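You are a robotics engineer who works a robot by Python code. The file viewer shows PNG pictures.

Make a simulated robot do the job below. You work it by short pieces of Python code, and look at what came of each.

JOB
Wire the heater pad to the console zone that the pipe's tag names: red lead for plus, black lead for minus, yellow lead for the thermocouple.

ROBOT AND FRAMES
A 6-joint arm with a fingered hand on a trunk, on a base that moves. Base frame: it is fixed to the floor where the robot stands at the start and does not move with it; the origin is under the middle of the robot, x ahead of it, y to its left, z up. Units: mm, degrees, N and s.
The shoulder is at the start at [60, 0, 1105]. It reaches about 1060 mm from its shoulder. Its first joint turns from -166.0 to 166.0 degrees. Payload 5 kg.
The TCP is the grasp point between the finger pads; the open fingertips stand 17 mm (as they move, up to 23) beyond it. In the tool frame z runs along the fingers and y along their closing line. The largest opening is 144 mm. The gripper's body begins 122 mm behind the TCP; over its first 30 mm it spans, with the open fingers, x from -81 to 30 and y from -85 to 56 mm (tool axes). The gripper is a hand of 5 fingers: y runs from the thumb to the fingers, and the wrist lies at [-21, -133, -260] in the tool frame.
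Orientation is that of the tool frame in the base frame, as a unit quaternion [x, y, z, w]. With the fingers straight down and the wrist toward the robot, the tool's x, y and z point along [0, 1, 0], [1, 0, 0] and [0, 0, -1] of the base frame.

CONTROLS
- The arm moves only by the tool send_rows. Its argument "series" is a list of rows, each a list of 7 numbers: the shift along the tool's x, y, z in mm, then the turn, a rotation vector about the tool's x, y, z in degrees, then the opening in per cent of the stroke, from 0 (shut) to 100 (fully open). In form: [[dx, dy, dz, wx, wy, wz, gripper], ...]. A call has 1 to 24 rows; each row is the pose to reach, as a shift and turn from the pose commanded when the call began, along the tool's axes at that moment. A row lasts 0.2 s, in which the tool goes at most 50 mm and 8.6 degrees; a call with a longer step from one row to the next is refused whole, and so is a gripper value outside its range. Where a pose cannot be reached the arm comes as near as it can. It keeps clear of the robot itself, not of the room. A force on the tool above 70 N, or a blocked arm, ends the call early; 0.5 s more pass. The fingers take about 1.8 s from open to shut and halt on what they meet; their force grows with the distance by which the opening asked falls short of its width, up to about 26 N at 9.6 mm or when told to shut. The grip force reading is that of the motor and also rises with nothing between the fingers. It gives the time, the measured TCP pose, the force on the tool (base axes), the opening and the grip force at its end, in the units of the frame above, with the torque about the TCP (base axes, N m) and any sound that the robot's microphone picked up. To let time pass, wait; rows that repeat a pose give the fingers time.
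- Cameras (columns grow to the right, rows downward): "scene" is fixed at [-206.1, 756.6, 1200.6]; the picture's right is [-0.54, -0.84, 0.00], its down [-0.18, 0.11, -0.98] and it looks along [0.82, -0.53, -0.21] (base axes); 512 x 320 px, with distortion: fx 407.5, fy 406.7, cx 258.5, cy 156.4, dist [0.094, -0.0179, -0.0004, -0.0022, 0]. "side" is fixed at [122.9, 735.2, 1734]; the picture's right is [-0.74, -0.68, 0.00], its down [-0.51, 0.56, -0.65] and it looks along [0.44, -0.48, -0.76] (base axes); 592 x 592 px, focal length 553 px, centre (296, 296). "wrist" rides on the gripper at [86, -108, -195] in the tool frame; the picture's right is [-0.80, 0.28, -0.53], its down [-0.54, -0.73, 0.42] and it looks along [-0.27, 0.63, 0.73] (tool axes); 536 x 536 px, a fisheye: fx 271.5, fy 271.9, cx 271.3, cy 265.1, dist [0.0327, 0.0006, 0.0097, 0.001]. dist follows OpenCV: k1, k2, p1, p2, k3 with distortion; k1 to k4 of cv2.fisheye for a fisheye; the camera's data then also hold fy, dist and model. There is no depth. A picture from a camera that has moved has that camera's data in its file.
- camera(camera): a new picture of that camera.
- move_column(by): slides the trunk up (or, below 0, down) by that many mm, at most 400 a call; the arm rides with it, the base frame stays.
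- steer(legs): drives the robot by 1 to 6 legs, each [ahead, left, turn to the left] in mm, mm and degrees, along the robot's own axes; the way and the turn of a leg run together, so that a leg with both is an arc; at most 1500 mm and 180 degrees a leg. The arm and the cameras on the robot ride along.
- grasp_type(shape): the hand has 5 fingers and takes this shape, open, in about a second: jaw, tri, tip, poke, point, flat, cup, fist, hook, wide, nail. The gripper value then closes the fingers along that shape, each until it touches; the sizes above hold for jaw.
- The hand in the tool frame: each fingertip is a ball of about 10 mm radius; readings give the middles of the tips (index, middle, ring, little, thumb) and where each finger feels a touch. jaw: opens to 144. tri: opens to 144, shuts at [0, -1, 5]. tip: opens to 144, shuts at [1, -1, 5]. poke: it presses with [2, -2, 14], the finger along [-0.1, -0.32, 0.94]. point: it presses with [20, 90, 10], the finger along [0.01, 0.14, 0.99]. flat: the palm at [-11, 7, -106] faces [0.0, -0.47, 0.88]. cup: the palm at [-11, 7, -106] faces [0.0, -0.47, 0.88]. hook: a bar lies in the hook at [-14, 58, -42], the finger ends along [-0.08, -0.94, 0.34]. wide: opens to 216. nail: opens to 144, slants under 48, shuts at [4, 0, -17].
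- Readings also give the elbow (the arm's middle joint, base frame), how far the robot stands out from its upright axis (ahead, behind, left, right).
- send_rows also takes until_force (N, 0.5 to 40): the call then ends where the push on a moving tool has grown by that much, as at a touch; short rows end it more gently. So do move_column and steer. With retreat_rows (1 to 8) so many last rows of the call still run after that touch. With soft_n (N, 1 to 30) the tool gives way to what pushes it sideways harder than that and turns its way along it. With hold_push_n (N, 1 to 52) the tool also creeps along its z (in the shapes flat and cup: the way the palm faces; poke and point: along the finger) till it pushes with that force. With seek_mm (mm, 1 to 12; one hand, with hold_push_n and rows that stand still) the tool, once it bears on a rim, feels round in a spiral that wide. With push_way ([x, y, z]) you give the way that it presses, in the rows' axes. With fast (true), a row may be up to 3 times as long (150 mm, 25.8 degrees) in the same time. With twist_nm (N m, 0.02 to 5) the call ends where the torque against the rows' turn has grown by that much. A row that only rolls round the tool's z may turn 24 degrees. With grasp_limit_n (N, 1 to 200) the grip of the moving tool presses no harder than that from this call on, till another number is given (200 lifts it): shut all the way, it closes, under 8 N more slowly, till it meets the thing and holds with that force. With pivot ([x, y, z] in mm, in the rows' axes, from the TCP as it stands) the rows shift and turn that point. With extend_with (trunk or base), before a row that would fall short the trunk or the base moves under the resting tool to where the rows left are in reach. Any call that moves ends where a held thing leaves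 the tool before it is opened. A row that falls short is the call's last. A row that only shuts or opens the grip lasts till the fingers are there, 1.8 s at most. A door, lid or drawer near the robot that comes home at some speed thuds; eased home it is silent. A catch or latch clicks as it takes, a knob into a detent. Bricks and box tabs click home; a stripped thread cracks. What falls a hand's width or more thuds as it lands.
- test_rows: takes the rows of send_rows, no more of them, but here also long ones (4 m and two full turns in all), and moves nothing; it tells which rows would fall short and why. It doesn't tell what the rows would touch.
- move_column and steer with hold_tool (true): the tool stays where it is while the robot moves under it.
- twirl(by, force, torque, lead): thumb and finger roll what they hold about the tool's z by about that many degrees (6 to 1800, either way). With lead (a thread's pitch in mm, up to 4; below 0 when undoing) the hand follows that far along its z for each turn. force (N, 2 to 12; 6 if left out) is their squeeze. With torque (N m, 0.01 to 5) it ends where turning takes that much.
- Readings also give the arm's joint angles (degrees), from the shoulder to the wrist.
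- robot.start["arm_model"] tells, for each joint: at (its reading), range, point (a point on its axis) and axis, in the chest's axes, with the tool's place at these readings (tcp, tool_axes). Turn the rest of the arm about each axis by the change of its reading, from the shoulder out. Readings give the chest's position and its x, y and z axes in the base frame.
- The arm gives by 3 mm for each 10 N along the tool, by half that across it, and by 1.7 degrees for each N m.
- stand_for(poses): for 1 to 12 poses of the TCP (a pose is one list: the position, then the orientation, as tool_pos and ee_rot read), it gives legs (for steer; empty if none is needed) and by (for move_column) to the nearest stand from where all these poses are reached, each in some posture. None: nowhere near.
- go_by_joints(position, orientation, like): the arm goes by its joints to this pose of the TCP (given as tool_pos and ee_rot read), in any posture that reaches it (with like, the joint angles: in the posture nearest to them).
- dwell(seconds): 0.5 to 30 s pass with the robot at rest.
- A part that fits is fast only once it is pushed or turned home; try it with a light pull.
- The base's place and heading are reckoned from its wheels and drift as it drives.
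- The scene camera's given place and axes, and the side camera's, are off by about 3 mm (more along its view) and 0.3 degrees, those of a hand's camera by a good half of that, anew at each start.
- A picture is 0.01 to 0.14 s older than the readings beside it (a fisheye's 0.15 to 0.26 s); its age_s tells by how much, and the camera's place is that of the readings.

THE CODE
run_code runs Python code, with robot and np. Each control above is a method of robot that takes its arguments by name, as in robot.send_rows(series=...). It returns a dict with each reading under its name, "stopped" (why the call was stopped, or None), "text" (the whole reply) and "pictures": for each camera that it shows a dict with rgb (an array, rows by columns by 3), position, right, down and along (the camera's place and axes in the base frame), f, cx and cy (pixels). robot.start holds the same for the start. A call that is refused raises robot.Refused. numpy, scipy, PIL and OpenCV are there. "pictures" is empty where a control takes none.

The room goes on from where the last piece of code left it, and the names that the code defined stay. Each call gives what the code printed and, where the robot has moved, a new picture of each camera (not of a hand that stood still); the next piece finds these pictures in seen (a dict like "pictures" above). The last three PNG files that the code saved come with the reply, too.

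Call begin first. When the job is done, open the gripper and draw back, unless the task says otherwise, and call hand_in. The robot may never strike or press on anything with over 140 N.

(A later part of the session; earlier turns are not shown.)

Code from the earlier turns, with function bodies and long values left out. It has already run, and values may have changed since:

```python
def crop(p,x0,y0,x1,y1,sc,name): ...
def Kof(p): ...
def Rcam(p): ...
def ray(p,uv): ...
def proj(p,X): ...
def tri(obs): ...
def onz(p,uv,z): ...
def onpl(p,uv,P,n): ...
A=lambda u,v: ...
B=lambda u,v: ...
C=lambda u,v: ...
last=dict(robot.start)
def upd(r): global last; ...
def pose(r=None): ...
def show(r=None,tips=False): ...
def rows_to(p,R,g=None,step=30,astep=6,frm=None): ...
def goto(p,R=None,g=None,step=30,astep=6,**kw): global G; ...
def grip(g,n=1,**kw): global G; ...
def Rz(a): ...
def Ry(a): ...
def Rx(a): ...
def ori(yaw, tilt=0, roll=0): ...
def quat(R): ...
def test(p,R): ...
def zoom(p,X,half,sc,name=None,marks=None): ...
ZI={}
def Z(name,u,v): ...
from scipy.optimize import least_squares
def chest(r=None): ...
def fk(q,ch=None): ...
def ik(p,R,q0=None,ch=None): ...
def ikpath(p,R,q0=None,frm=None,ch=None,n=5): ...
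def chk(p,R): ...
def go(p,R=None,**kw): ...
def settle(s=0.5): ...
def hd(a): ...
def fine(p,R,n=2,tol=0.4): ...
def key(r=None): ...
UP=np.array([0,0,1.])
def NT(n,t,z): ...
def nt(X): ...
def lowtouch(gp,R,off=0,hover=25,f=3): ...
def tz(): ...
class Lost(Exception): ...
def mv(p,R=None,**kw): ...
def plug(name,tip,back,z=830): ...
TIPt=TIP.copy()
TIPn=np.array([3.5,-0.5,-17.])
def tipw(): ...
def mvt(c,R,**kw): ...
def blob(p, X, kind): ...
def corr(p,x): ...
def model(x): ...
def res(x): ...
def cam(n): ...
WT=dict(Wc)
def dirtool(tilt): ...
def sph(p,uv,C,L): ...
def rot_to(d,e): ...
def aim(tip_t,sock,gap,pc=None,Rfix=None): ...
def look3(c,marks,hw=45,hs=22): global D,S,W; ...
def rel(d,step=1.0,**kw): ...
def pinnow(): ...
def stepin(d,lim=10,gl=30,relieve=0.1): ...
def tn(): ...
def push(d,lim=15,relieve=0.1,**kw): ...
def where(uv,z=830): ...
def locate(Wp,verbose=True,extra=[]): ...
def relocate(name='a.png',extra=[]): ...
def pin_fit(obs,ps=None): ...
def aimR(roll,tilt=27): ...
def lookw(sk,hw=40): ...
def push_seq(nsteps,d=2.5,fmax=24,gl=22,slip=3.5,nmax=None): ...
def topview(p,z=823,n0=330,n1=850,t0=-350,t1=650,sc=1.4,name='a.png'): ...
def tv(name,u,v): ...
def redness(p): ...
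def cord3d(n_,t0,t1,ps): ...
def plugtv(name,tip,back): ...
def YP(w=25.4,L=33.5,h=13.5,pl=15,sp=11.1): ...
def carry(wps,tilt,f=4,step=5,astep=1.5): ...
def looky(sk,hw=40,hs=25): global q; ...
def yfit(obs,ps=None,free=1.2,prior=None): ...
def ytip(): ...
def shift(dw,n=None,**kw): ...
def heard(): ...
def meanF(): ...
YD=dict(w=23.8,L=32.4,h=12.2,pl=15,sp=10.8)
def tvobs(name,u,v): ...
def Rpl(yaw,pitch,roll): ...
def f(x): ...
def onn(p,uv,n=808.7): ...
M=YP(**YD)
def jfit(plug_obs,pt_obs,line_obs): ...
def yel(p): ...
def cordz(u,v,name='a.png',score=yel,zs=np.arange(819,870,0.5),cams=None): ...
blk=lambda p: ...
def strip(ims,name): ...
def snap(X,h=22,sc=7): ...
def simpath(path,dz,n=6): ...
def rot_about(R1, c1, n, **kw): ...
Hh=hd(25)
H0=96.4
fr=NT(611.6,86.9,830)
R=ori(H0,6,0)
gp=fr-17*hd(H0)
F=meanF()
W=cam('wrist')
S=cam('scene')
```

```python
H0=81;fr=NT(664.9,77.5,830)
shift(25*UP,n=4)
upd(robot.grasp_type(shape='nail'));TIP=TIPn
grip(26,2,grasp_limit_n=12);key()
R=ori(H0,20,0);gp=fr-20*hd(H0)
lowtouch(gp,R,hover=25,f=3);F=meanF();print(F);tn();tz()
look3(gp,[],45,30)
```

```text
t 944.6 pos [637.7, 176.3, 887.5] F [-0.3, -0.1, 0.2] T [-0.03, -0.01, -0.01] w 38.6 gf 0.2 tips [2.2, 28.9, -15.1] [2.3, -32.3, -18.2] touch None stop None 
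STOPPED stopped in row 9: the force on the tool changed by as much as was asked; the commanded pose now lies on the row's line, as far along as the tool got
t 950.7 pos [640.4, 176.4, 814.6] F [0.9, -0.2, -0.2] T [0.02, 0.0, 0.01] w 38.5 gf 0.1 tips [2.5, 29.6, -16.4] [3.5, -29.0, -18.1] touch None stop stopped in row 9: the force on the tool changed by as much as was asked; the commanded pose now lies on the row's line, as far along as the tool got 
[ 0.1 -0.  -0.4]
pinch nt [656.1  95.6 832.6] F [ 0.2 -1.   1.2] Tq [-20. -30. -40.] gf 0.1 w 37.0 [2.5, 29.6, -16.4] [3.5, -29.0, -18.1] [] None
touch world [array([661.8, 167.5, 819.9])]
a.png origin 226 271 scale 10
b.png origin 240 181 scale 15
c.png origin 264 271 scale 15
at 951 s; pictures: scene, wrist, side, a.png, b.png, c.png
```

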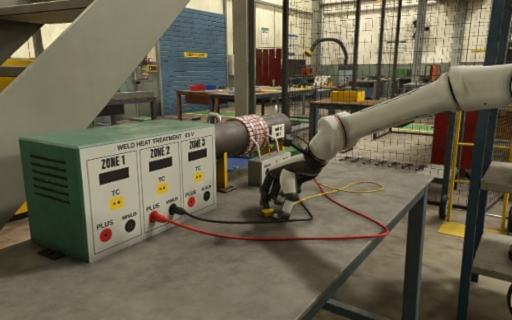

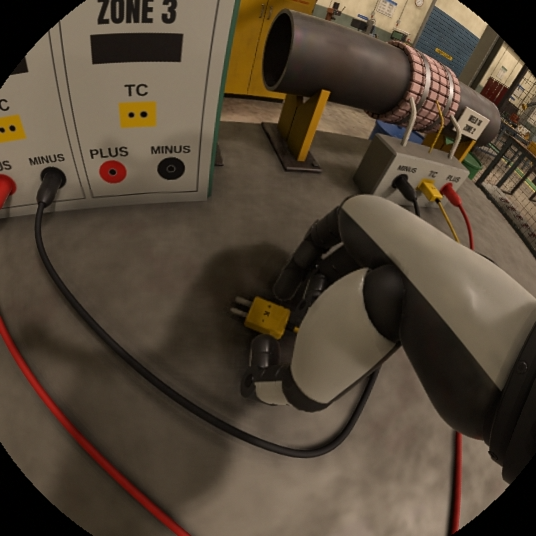

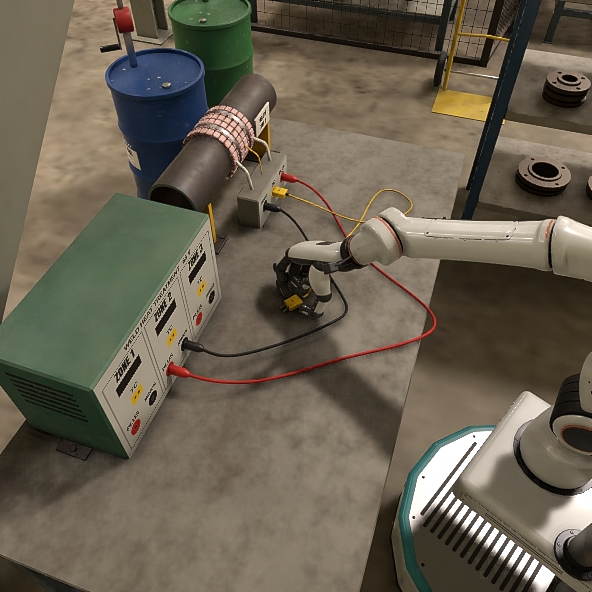

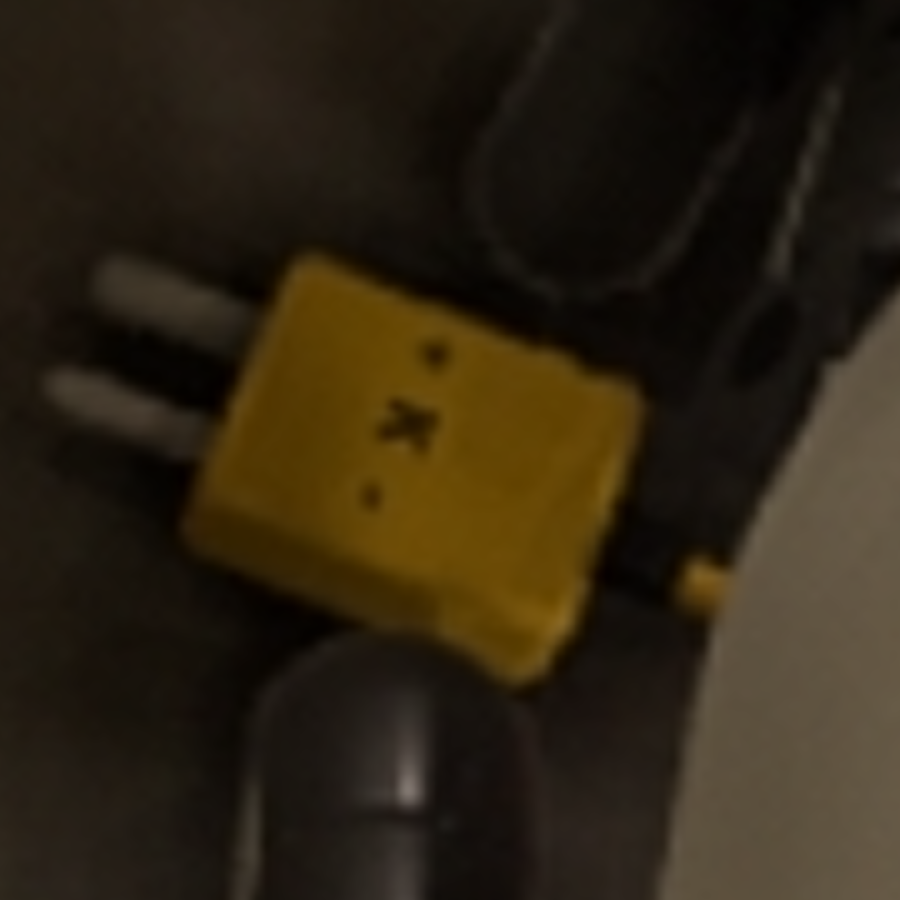

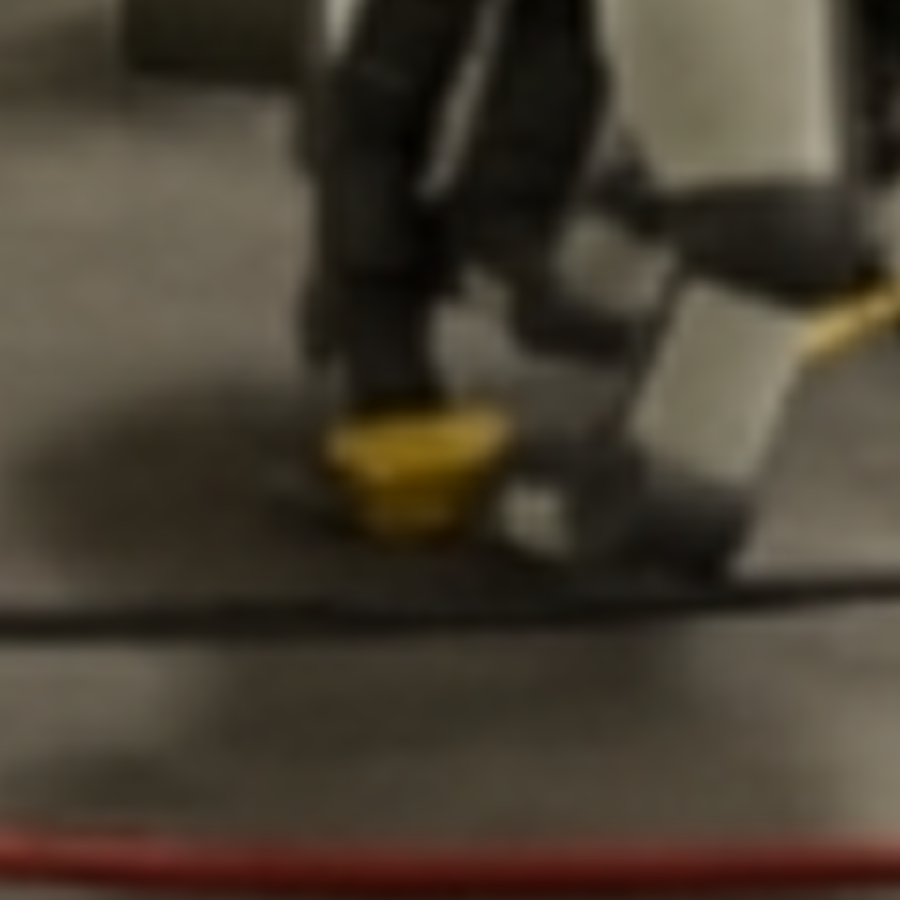

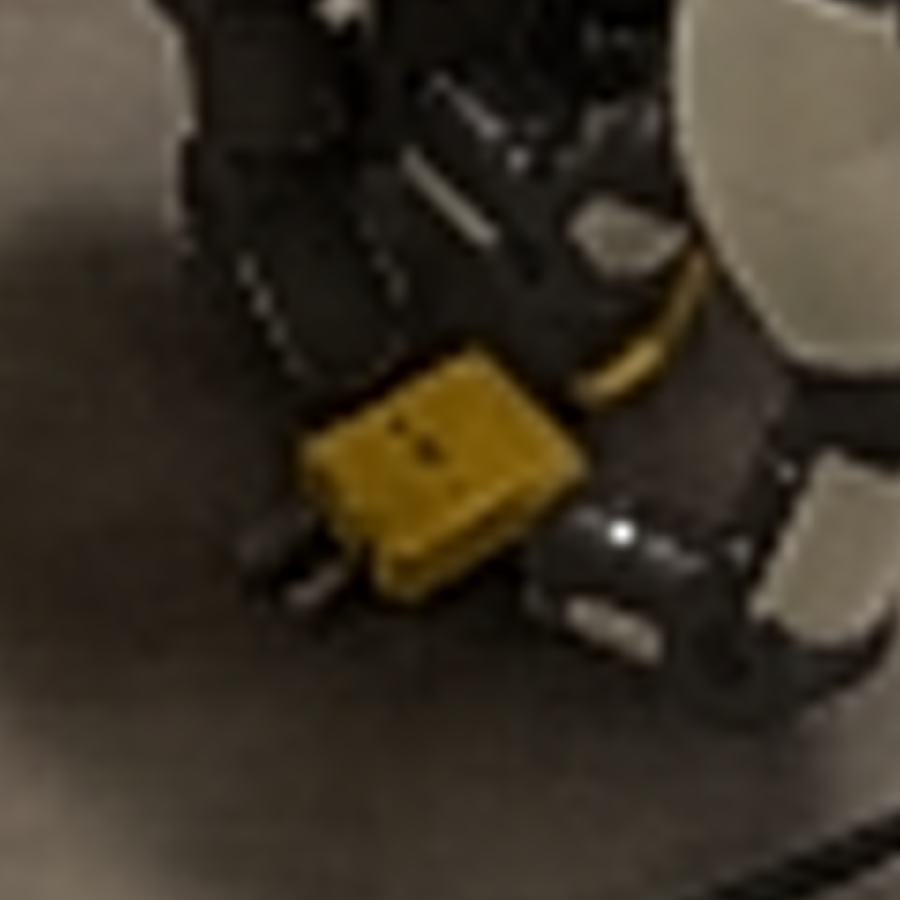

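```python
shift(-0.8*UP);F=meanF();print(F)
grip(0,3,grasp_limit_n=12);key();tz()
look3(gp,[],45,30);Wa=W
shift(10*UP,n=6);settle();key()
a,b=pose();print(last['fingertips'])
W=cam('wrist');zoom(W,tipw(),45,10,'b.png')
D=cam('side');zoom(D,tipw(),30,15,'c.png')
```

```text
[0.2 0.1 1.2]
t 953.9 pos [638.5, 176.7, 814.6] F [0.0, 0.5, -0.1] T [0.03, 0.02, -0.04] w 20.1 gf 5.7 tips [4.0, 18.1, -15.7] [2.8, -23.2, -18.3] touch [[3.9, 10.7, -16.3], None, None, None, [2.7, -14.5, -18.3]] stop None 
touch world [array([648.8, 173.2, 831.3]), array([623.6, 175.2, 832.7])]
a.png origin 227 271 scale 10
b.png origin 240 181 scale 15
c.png origin 264 271 scale 15
t 955.9 pos [640.1, 177.5, 823.6] F [-0.2, -0.1, -0.7] T [0.0, 0.01, 0.01] w 20.1 gf 5.4 tips [4.0, 18.1, -15.7] [2.8, -23.2, -18.3] touch [[3.3, 11.3, -16.7], None, None, None, [3.0, -14.4, -17.5]] stop None 
[[4.0, 18.1, -15.7], [-12.1, -3.8, -81.7], [-36.2, -7.2, -90.8], [-51.8, -8.5, -98.8], [2.8, -23.2, -18.3]]
b.png origin 228 270 scale 10
c.png origin 263 267 scale 15
at 956 s; pictures: scene, wrist, side, a.png, b.png, c.png
```

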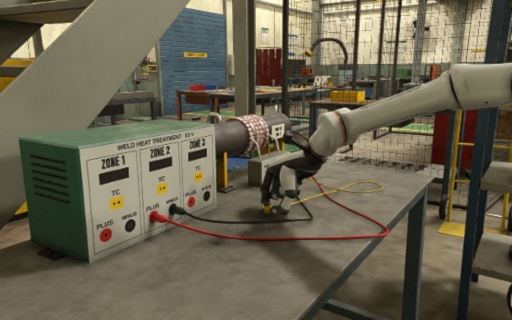

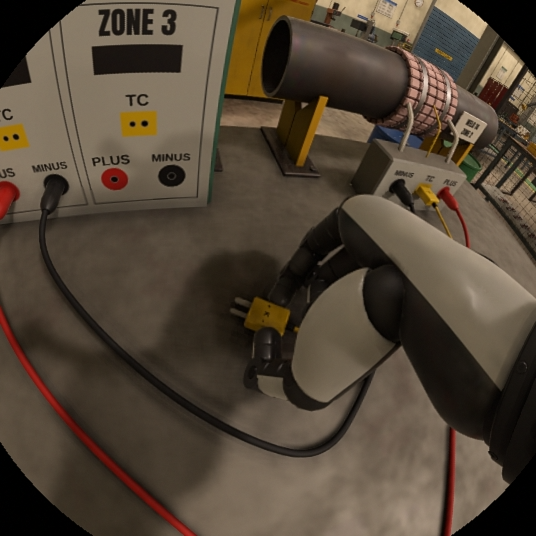

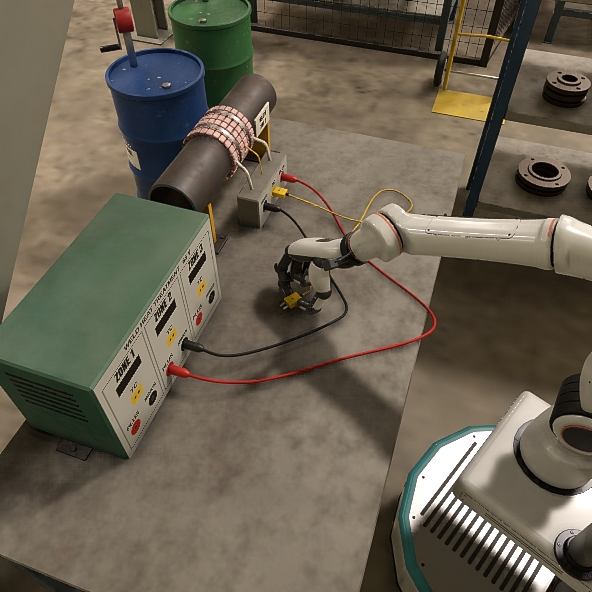

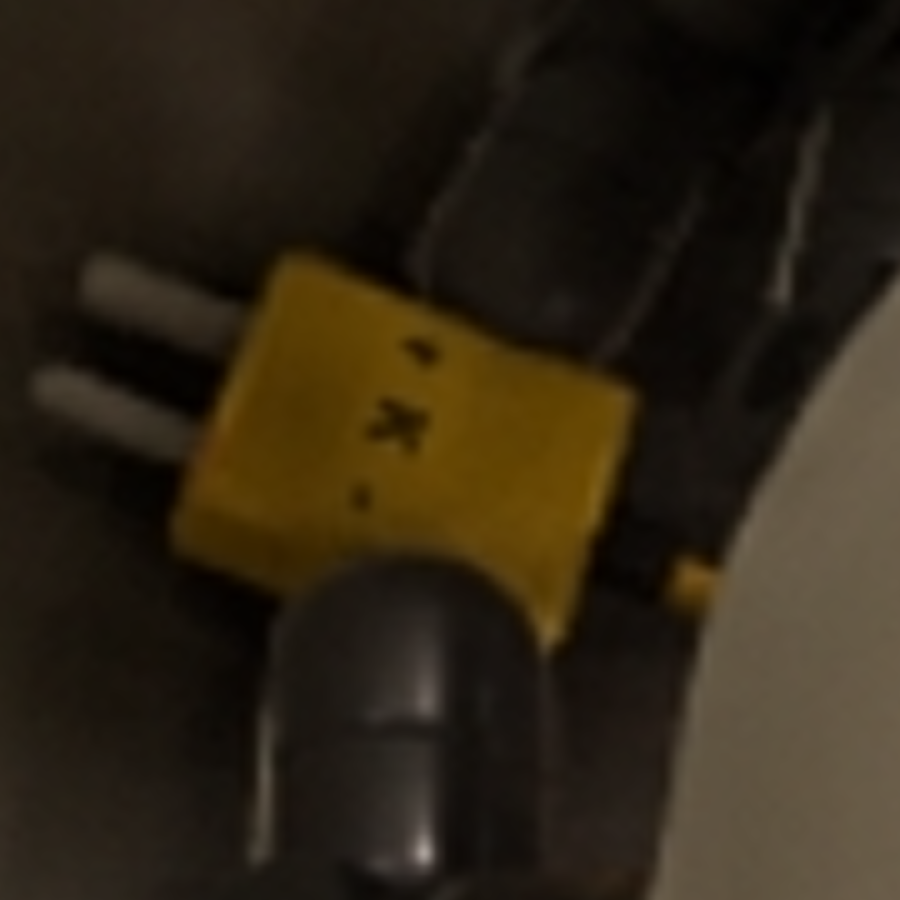

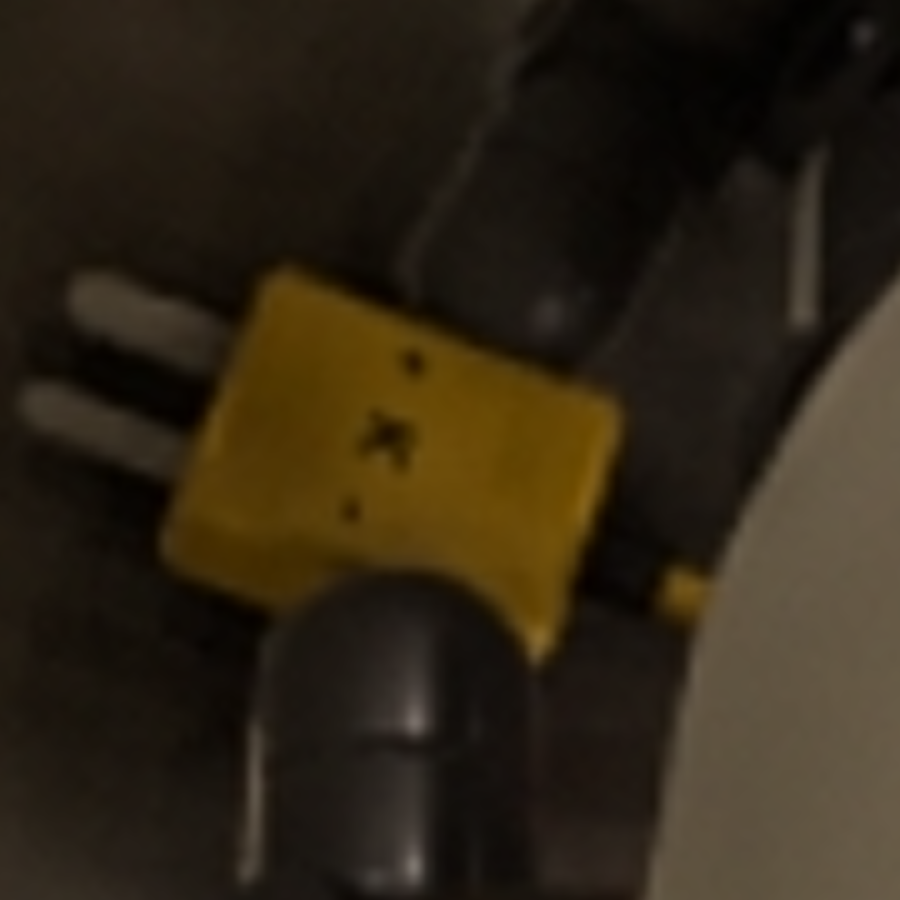

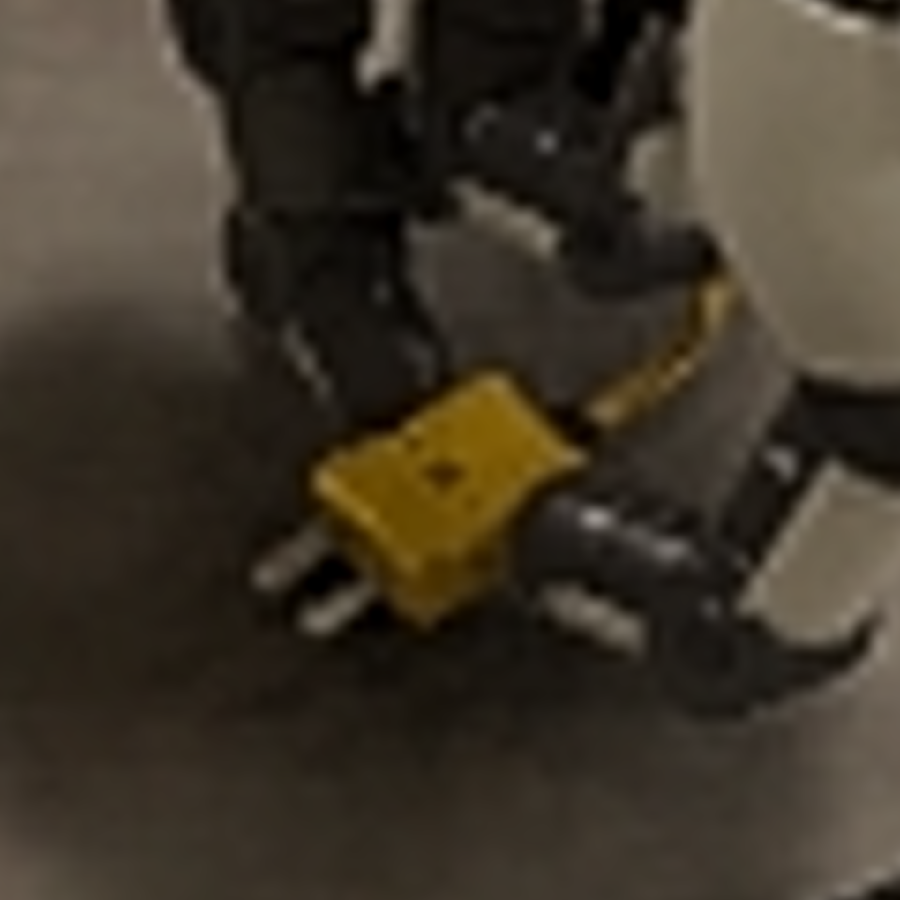

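```python
rot_about(ori(101,20,0),NT(648,100,838),10,until_force=4);key()
shift(-9*UP,n=12,until_force=2.5);key()
grip(27,2);shift(45*UP,n=6,until_force=4)
upd(robot.grasp_type(shape='tip'));TIP=TIPt;grip(24,2)
mvt(NT(640,135,880),ori(93,-10,0),step=10,astep=4);settle()
W=cam('wrist');S=cam('scene');D=cam('side')
topview(W,833,595,705,40,150,8,'a.png');zoom(S,NT(648,100,828),25,18,'b.png');key()
```

```text
t 958.4 pos [633.3, 170.4, 821.9] F [-0.6, -0.1, 0.8] T [0.01, 0.05, 0.01] w 19.5 gf 5.6 tips [4.0, 18.1, -15.7] [2.8, -23.2, -18.3] touch [[3.8, 11.5, -16.1], None, None, None, [3.0, -14.3, -17.6]] stop None 
t 961.5 pos [633.7, 167.6, 814.2] F [-0.5, -0.7, 0.5] T [-0.01, 0.0, 0.01] w 19.8 gf 7.4 tips [4.0, 18.1, -15.7] [2.8, -23.2, -18.3] touch [[3.2, 10.9, -15.7], None, None, None, [3.2, -14.5, -17.9]] stop stopped in row 12: the force on the tool changed by as much as was asked; the commanded pose now lies on the row's line, as far along as the tool got 
b.png origin 248 186 scale 18
t 971.3 pos [642.6, 133.8, 885.1] F [0.0, 0.4, -0.4] T [-0.04, 0.0, 0.03] w 33.6 gf 0.1 tips [1.0, 27.6, 5.7] [-0.1, -27.2, 3.4] touch None stop None
at 971 s; pictures: scene, wrist, side, a.png, b.png
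```

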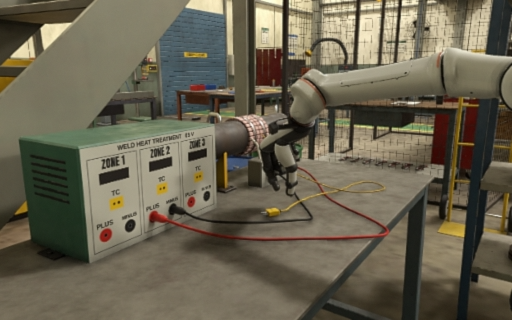

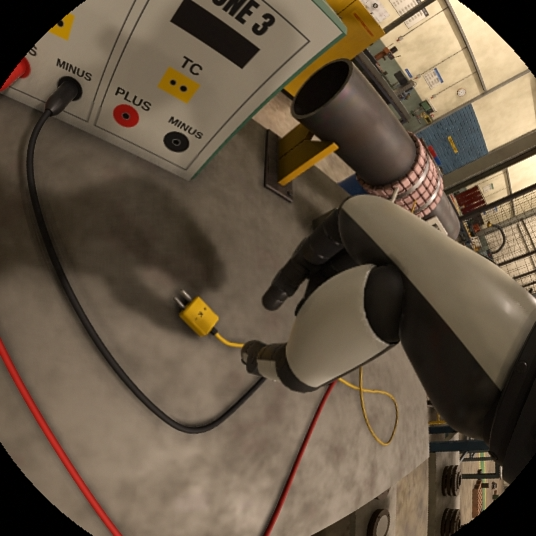

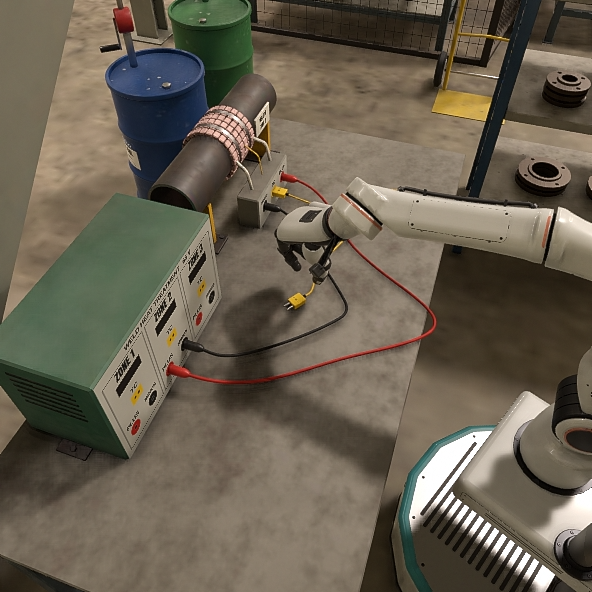

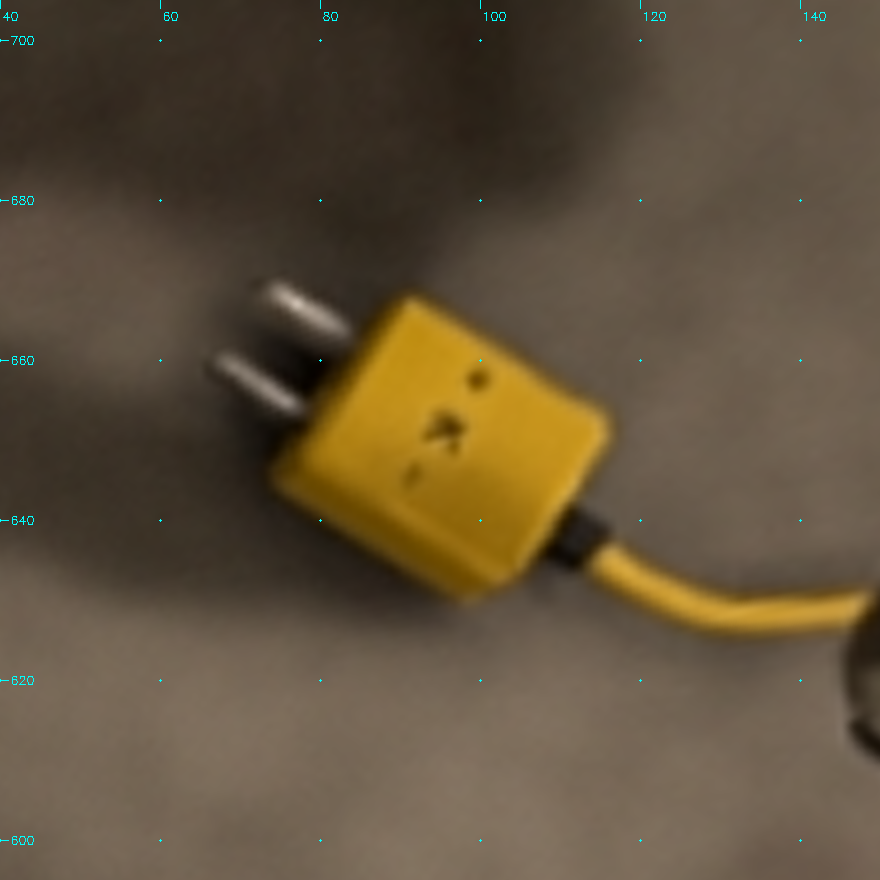

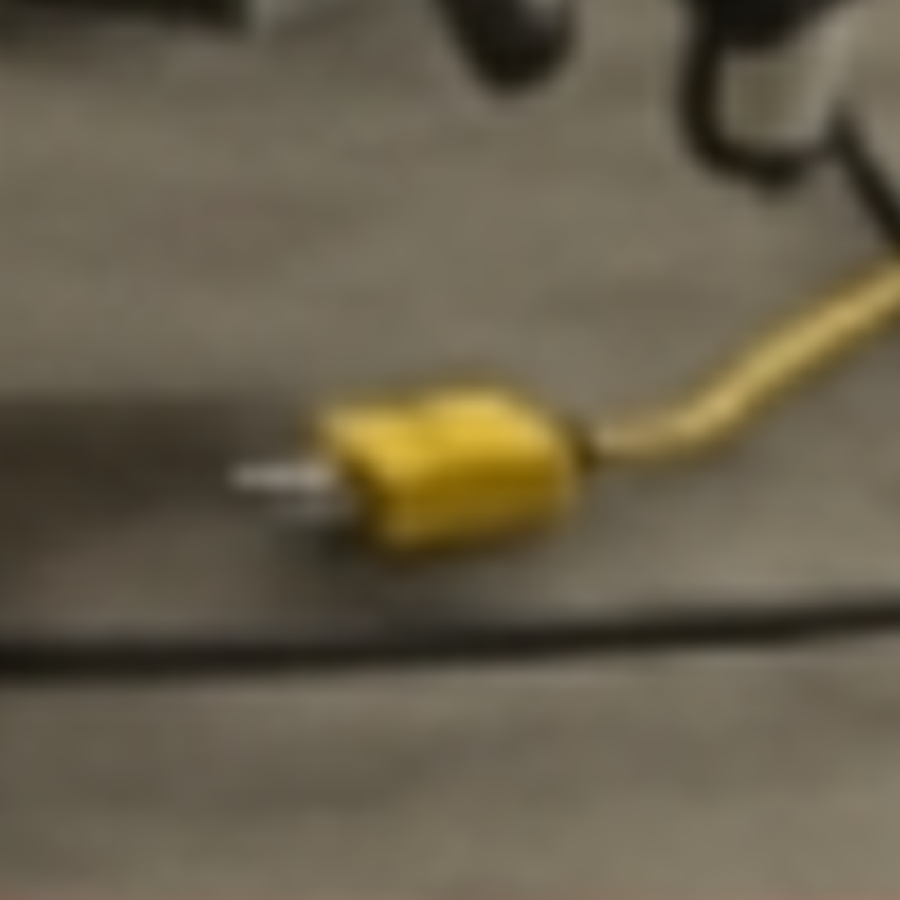

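```python
H0=81;fr=NT(658.6,84.4,829);gp=fr-18*hd(H0)
mvt(gp+45*UP,ori(H0,-30,0),step=10,astep=4,until_force=4)
R=ori(H0,-54,0)
mvt(gp+25*UP,R,step=8,astep=4,until_force=4)
lowtouch(gp,R,hover=16,f=3);F=meanF();print(F);tn();tz()
for i in range(4):
    if F[2]<2: shift(-0.5*UP);F=meanF();print(F,tipw()[2],last['touch'])
look3(gp,[],40,25)
```

```text
STOPPED stopped in row 10: the force on the tool changed by as much as was asked; the commanded pose now lies on the row's line, as far along as the tool got
t 980.1 pos [636.5, 171.3, 834.4] F [0.9, -0.2, 1.7] T [-0.04, 0.03, 0.01] w 33.6 gf 0.1 tips [0.4, 27.0, 5.4] [-0.6, -28.6, 3.6] touch [None, None, None, None, [3.4, -32.9, 18.4]] stop stopped in row 10: the force on the tool changed by as much as was asked; the commanded pose now lies on the row's line, as far along as the tool got 
touch z [None, None, None, None, np.float64(820.8)]
[ 0.1 -0.3  1.2]
pinch nt [648.8  99.4 831.2] F [-0.3  0.5  2.5] Tq [-29. -34. -10.] gf 0.1 w 34.0 [0.4, 27.0, 5.4] [0.3, -28.5, 4.7] [] None
touch world [array([601.3, 165.3, 819.7])]
[-0.1 -0.6  1.7] 831.0694409694605 [None, None, None, None, [5.5, -32.4, 18.8]]
[ 0.4 -0.5  3.3] 830.4827296976733 [None, None, None, None, [3.6, -34.4, 18.4]]
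a.png origin 220 285 scale 11
b.png origin 248 186 scale 18
c.png origin 272 275 scale 18
at 983 s; pictures: scene, wrist, side, a.png, b.png, c.png
```

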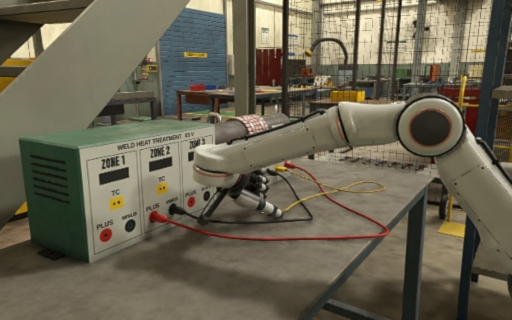

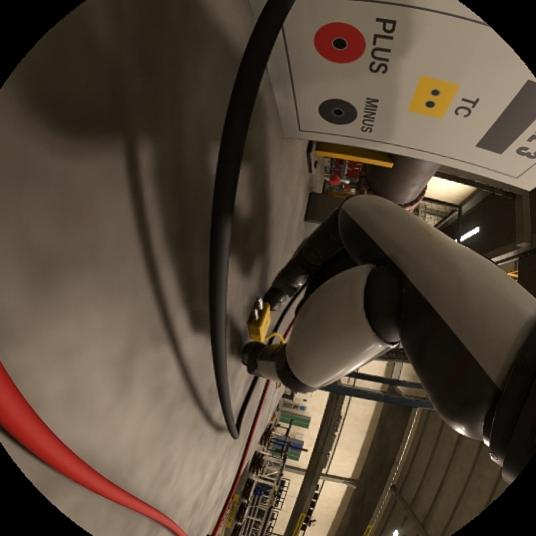

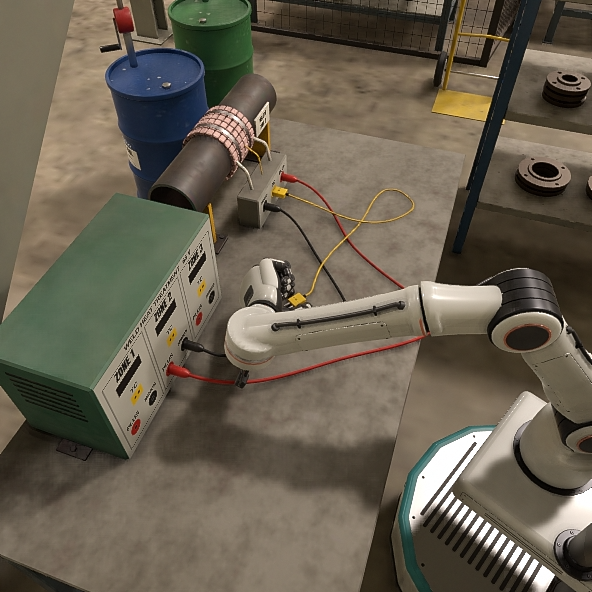

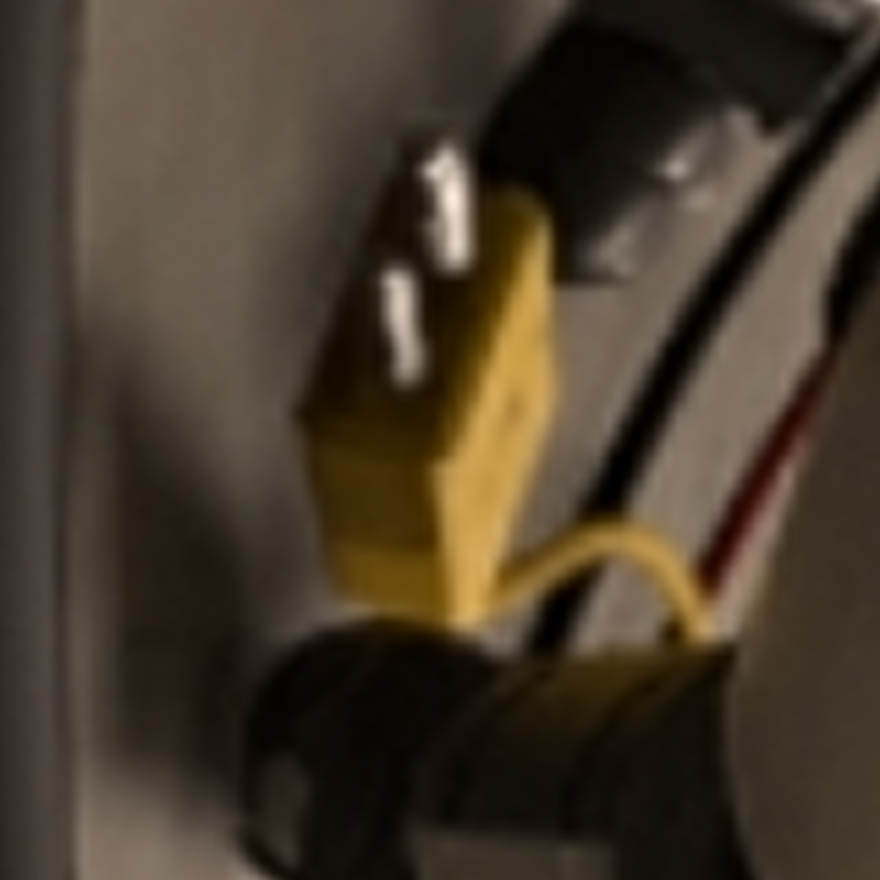

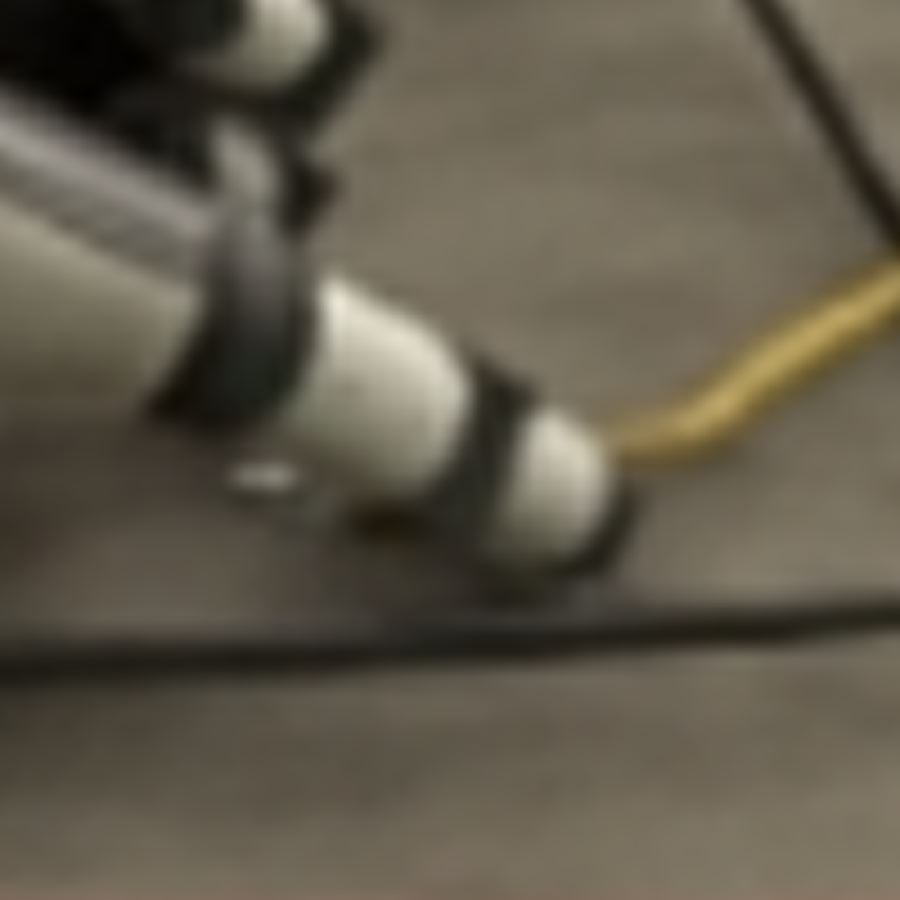

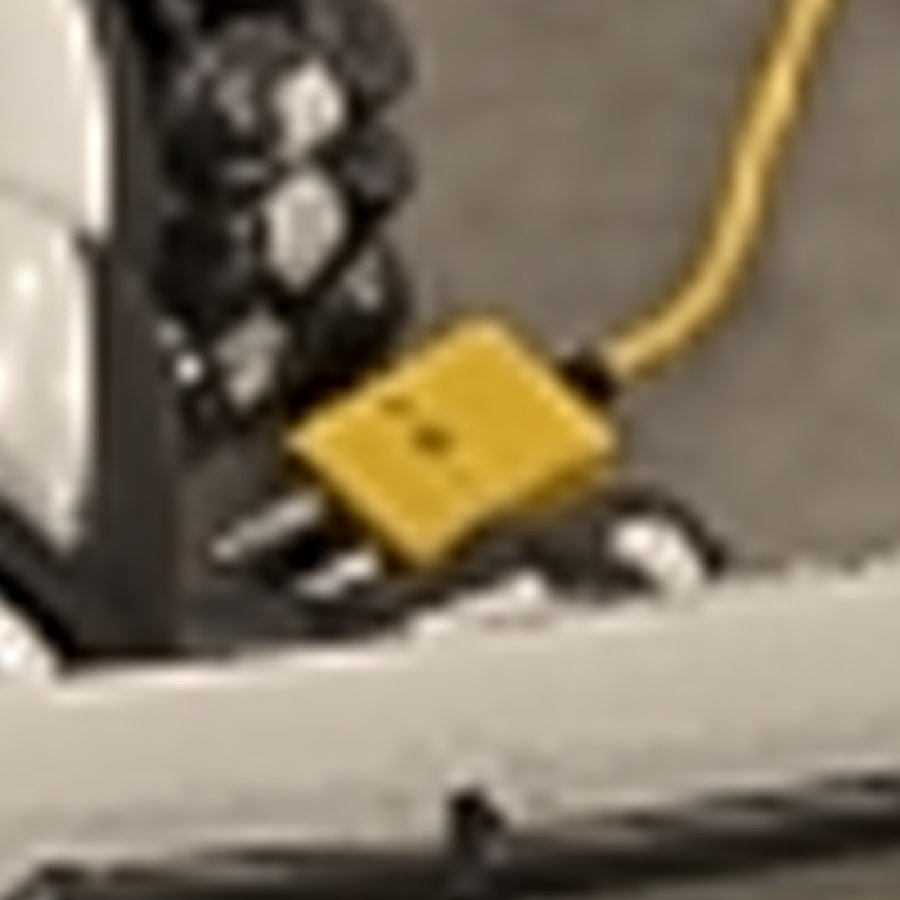

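```python
shift(0.3*UP)
grip(0,3,grasp_limit_n=9);key();tz()
Wd=cam('wrist');zoom(Wd,tipw(),40,11,'a.png')
shift(4*UP,n=3);key();c0=tipw();c0[2]=835.2
rot_about(ori(H0,-10,0),c0,14,until_force=8);key();tn()
rot_about(ori(H0,33,0),c0,14,until_force=8);key();tn()
shift(-2.5*UP,n=5,until_force=3);key();tn()
look3(tipw()+6*hd(H0),[],40,25)
```

```text
t 984.7 pos [636.4, 173.1, 834.1] F [0.7, -0.4, 3.4] T [-0.06, -0.09, 0.01] w 17.0 gf 8.7 tips [1.0, 18.3, 5.8] [-0.4, -22.7, 3.9] touch [[2.4, 13.7, 10.2], None, None, None, [0.3, -14.4, 3.7]] stop None 
touch world [array([648.9, 164.2, 826.3]), array([621.8, 172.5, 831.6])]
a.png origin 223 285 scale 11
t 985.8 pos [638.0, 171.7, 838.7] F [0.6, 0.7, -0.9] T [0.04, 0.02, 0.01] w 18.0 gf 4.0 tips [1.0, 18.3, 5.8] [-0.1, -24.1, 4.1] touch [[0.9, 10.4, 6.0], None, None, None, [0.5, -14.8, 4.1]] stop None 
t 989.0 pos [635.9, 169.0, 839.7] F [-0.8, -1.2, 2.3] T [-0.01, 0.01, 0.02] w 18.6 gf 3.7 tips [1.0, 18.3, 5.8] [-0.1, -24.1, 4.1] touch [[0.8, 9.9, 5.9], None, None, None, [-0.1, -15.6, 4.2]] stop None 
pinch nt [649.8  98.8 834.4] F [-1.2  0.8  2.3] Tq [ -5. -13.  20.] gf 3.7 w 18.6 [1.0, 18.3, 5.8] [-0.1, -24.1, 4.1] [] None
t 992.3 pos [636.4, 164.1, 838.1] F [0.6, 0.4, -0.1] T [-0.01, 0.01, -0.02] w 15.6 gf 4.2 tips [1.0, 15.1, 6.1] [0.4, -21.2, 4.3] touch [[1.8, 10.2, 5.7], None, None, None, [0.4, -15.4, 3.9]] stop None 
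pinch nt [650.4 100.3 833.9] F [ 0.7 -0.1 -0.1] Tq [ -5. -13. -20.] gf 4.2 w 15.6 [1.0, 15.1, 6.1] [0.4, -21.2, 4.3] [] None
t 993.5 pos [636.2, 162.6, 839.0] F [-0.6, 0.1, 1.1] T [-0.02, 0.03, -0.02] w 16.4 gf 3.9 tips [-0.4, 15.9, 6.0] [-0.1, -20.1, 4.3] touch [[0.5, 11.0, 6.4], None, None, None, [0.8, -13.6, 4.2]] stop None 
pinch nt [649.6 101.6 834.8] F [-0.5 -0.3  1.1] Tq [ -6. -35. -20.] gf 3.9 w 16.4 [-0.4, 15.9, 6.0] [-0.1, -20.1, 4.3] [] None
a.png origin 216 281 scale 11
b.png origin 246 184 scale 18
c.png origin 270 274 scale 18
at 994 s; pictures: scene, wrist, side, a.png, b.png, c.png
```

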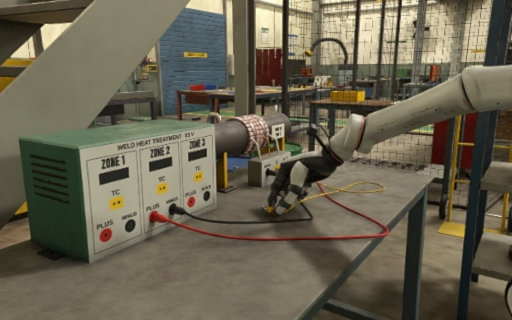

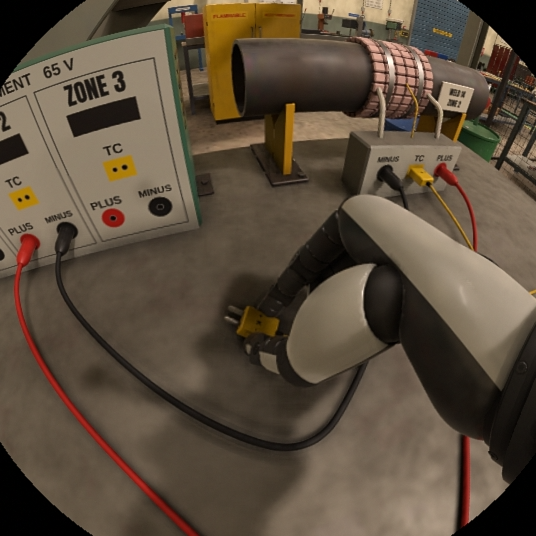

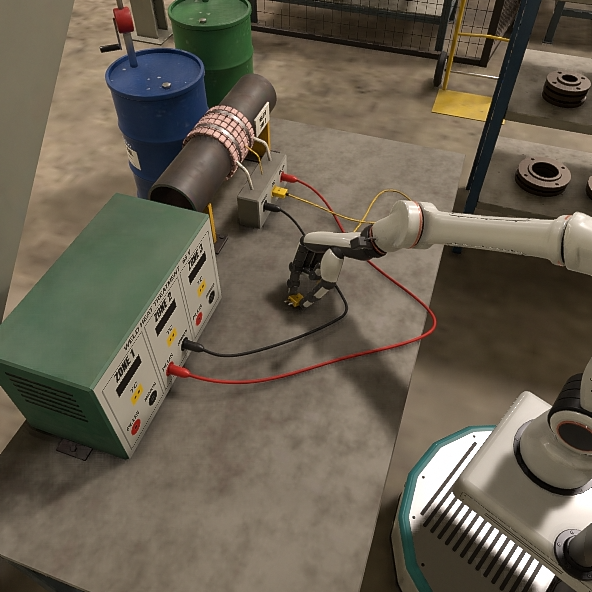

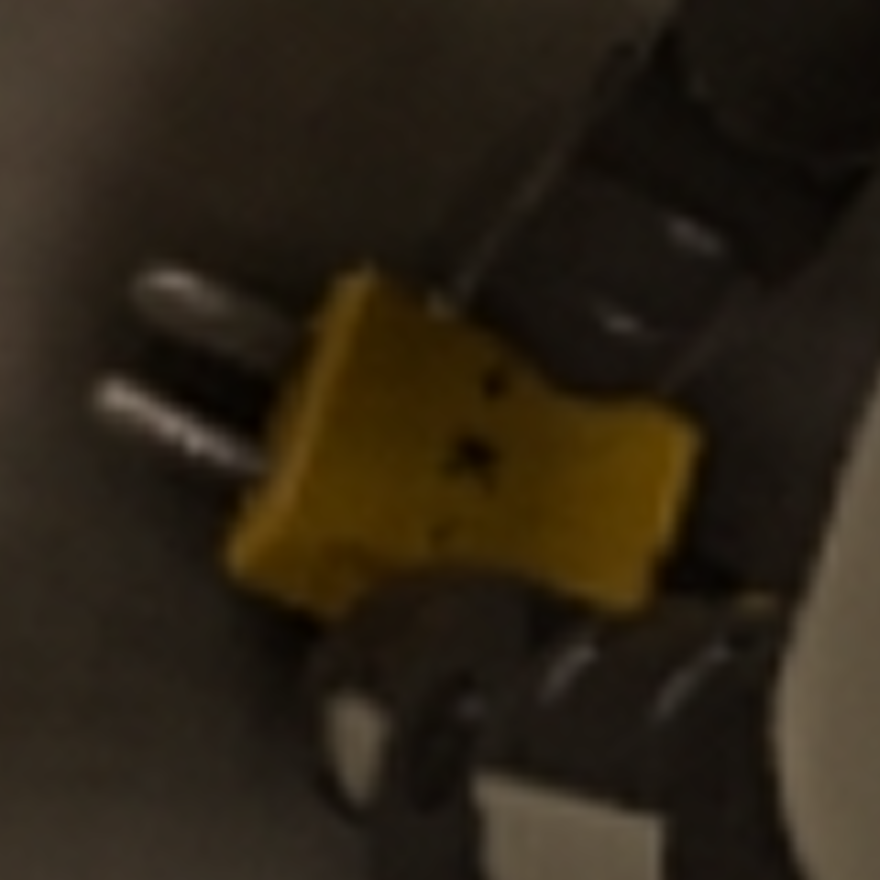

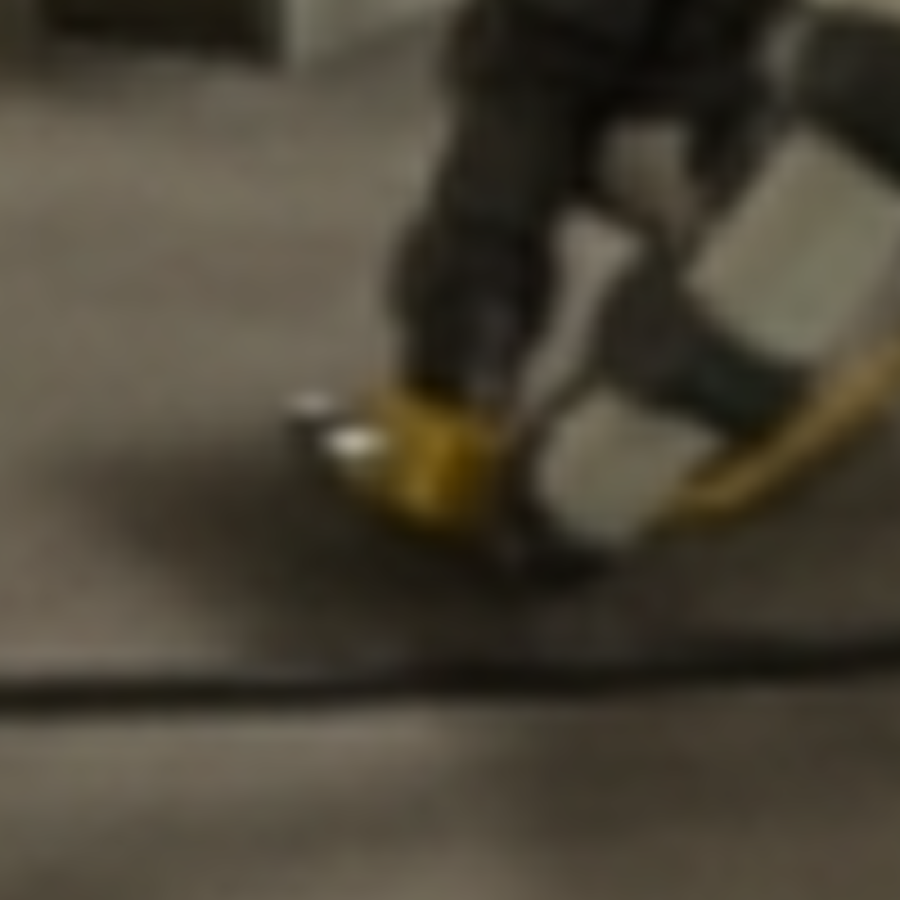

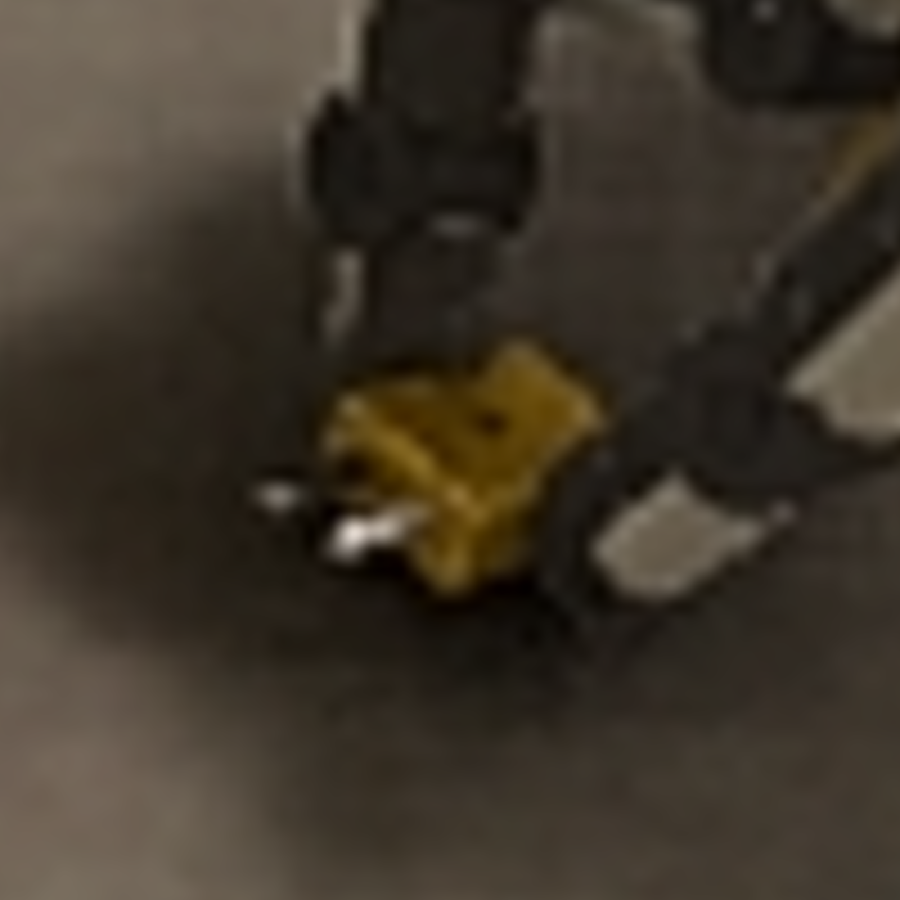

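```python
def freefit(obs,x0,wc=0.7):
    def f(x):
        Rp=Rpl(*x[3:6]);o=[]
        for nme,k,u,v in obs:
            p,uv=Z(nme,u,v);X=x[:3]+Rp@np.array(M[k],float)+(x[6:9] if nme=='a.png' else 0)
            o+=list((proj(p,X)-uv)/(0.6 if nme=='a.png' else 0.4))
        return np.r_[o,x[6:9]/1.3]
    s=least_squares(f,np.r_[x0,0,0,0],loss='soft_l1');x=s.x;Rp=Rpl(*x[3:6])
    print('front nt',nt(x[:3]),'yaw,pitch,roll',x[3:6],'cam off',nt(x[6:9]));print(np.round(s.fun,1))
    Wp=ZI['a.png'][0];Rw=Rcam(Wp)@Rcam(WT).T;pw=Wp['position']-Rw@WT['position']
    for i in (0,4):
        print('ball',i,'in plug frame',np.round(Rp.T@(pw+Rw@np.array(last['fingertips'][i])-x[:3]-x[6:9]),1))
    print('lowest corner z',min((x[:3]+Rp@np.array(M[k],float))[2] for k in M))
    return x,Rp,pw,Rw
M['bbr']=(-YD['L'],-YD['w']/2,-YD['h']/2)
x,Rp,pw,Rw=freefit([('a.png','tfr',365,262),('a.png','tfl',287,527),('a.png','bfl',222,572),('a.png','tbr',705,432),('a.png','pr',135,282),('a.png','pl',92,392),('a.png','kc',472,455),
 ('c.png','tfr',345,398),('c.png','tfl',462,492),('c.png','bfl',452,594),('c.png','tbr',522,340),('c.png','tbl',605,415),('c.png','pr',255,497),('c.png','pl',330,547),('c.png','kc',490,423),('b.png','pr',290,408),('b.png','pl',328,440)],np.r_[NT(658,85,835),81,18,0])
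```

```text
front nt [657.   84.9 839.3] yaw,pitch,roll [83.5 23.7  4.8] cam off [-0.9 -0.6  0. ]
[-1.7  0.6 -1.9 -2.5  0.2 -0.   0.4 -1.3  0.5  0.8  0.8  0.6  0.2 -0.1 -1.4 -0.3  1.4  1.1 -0.8 -1.   0.3  0.5  7.8  4.2  2.  -0.5  0.2 -0.9 -0.7  0.2 -0.5
  0.8 -0.8 -1.4 -0.8  0.1  0. ]
ball 0 in plug frame [-20.4 -16.4   3.5]
ball 4 in plug frame [-18.7  19.5   1.6]
lowest corner z 819.7913761678092
at 994 s; pictures: none, as the robot has not moved
```

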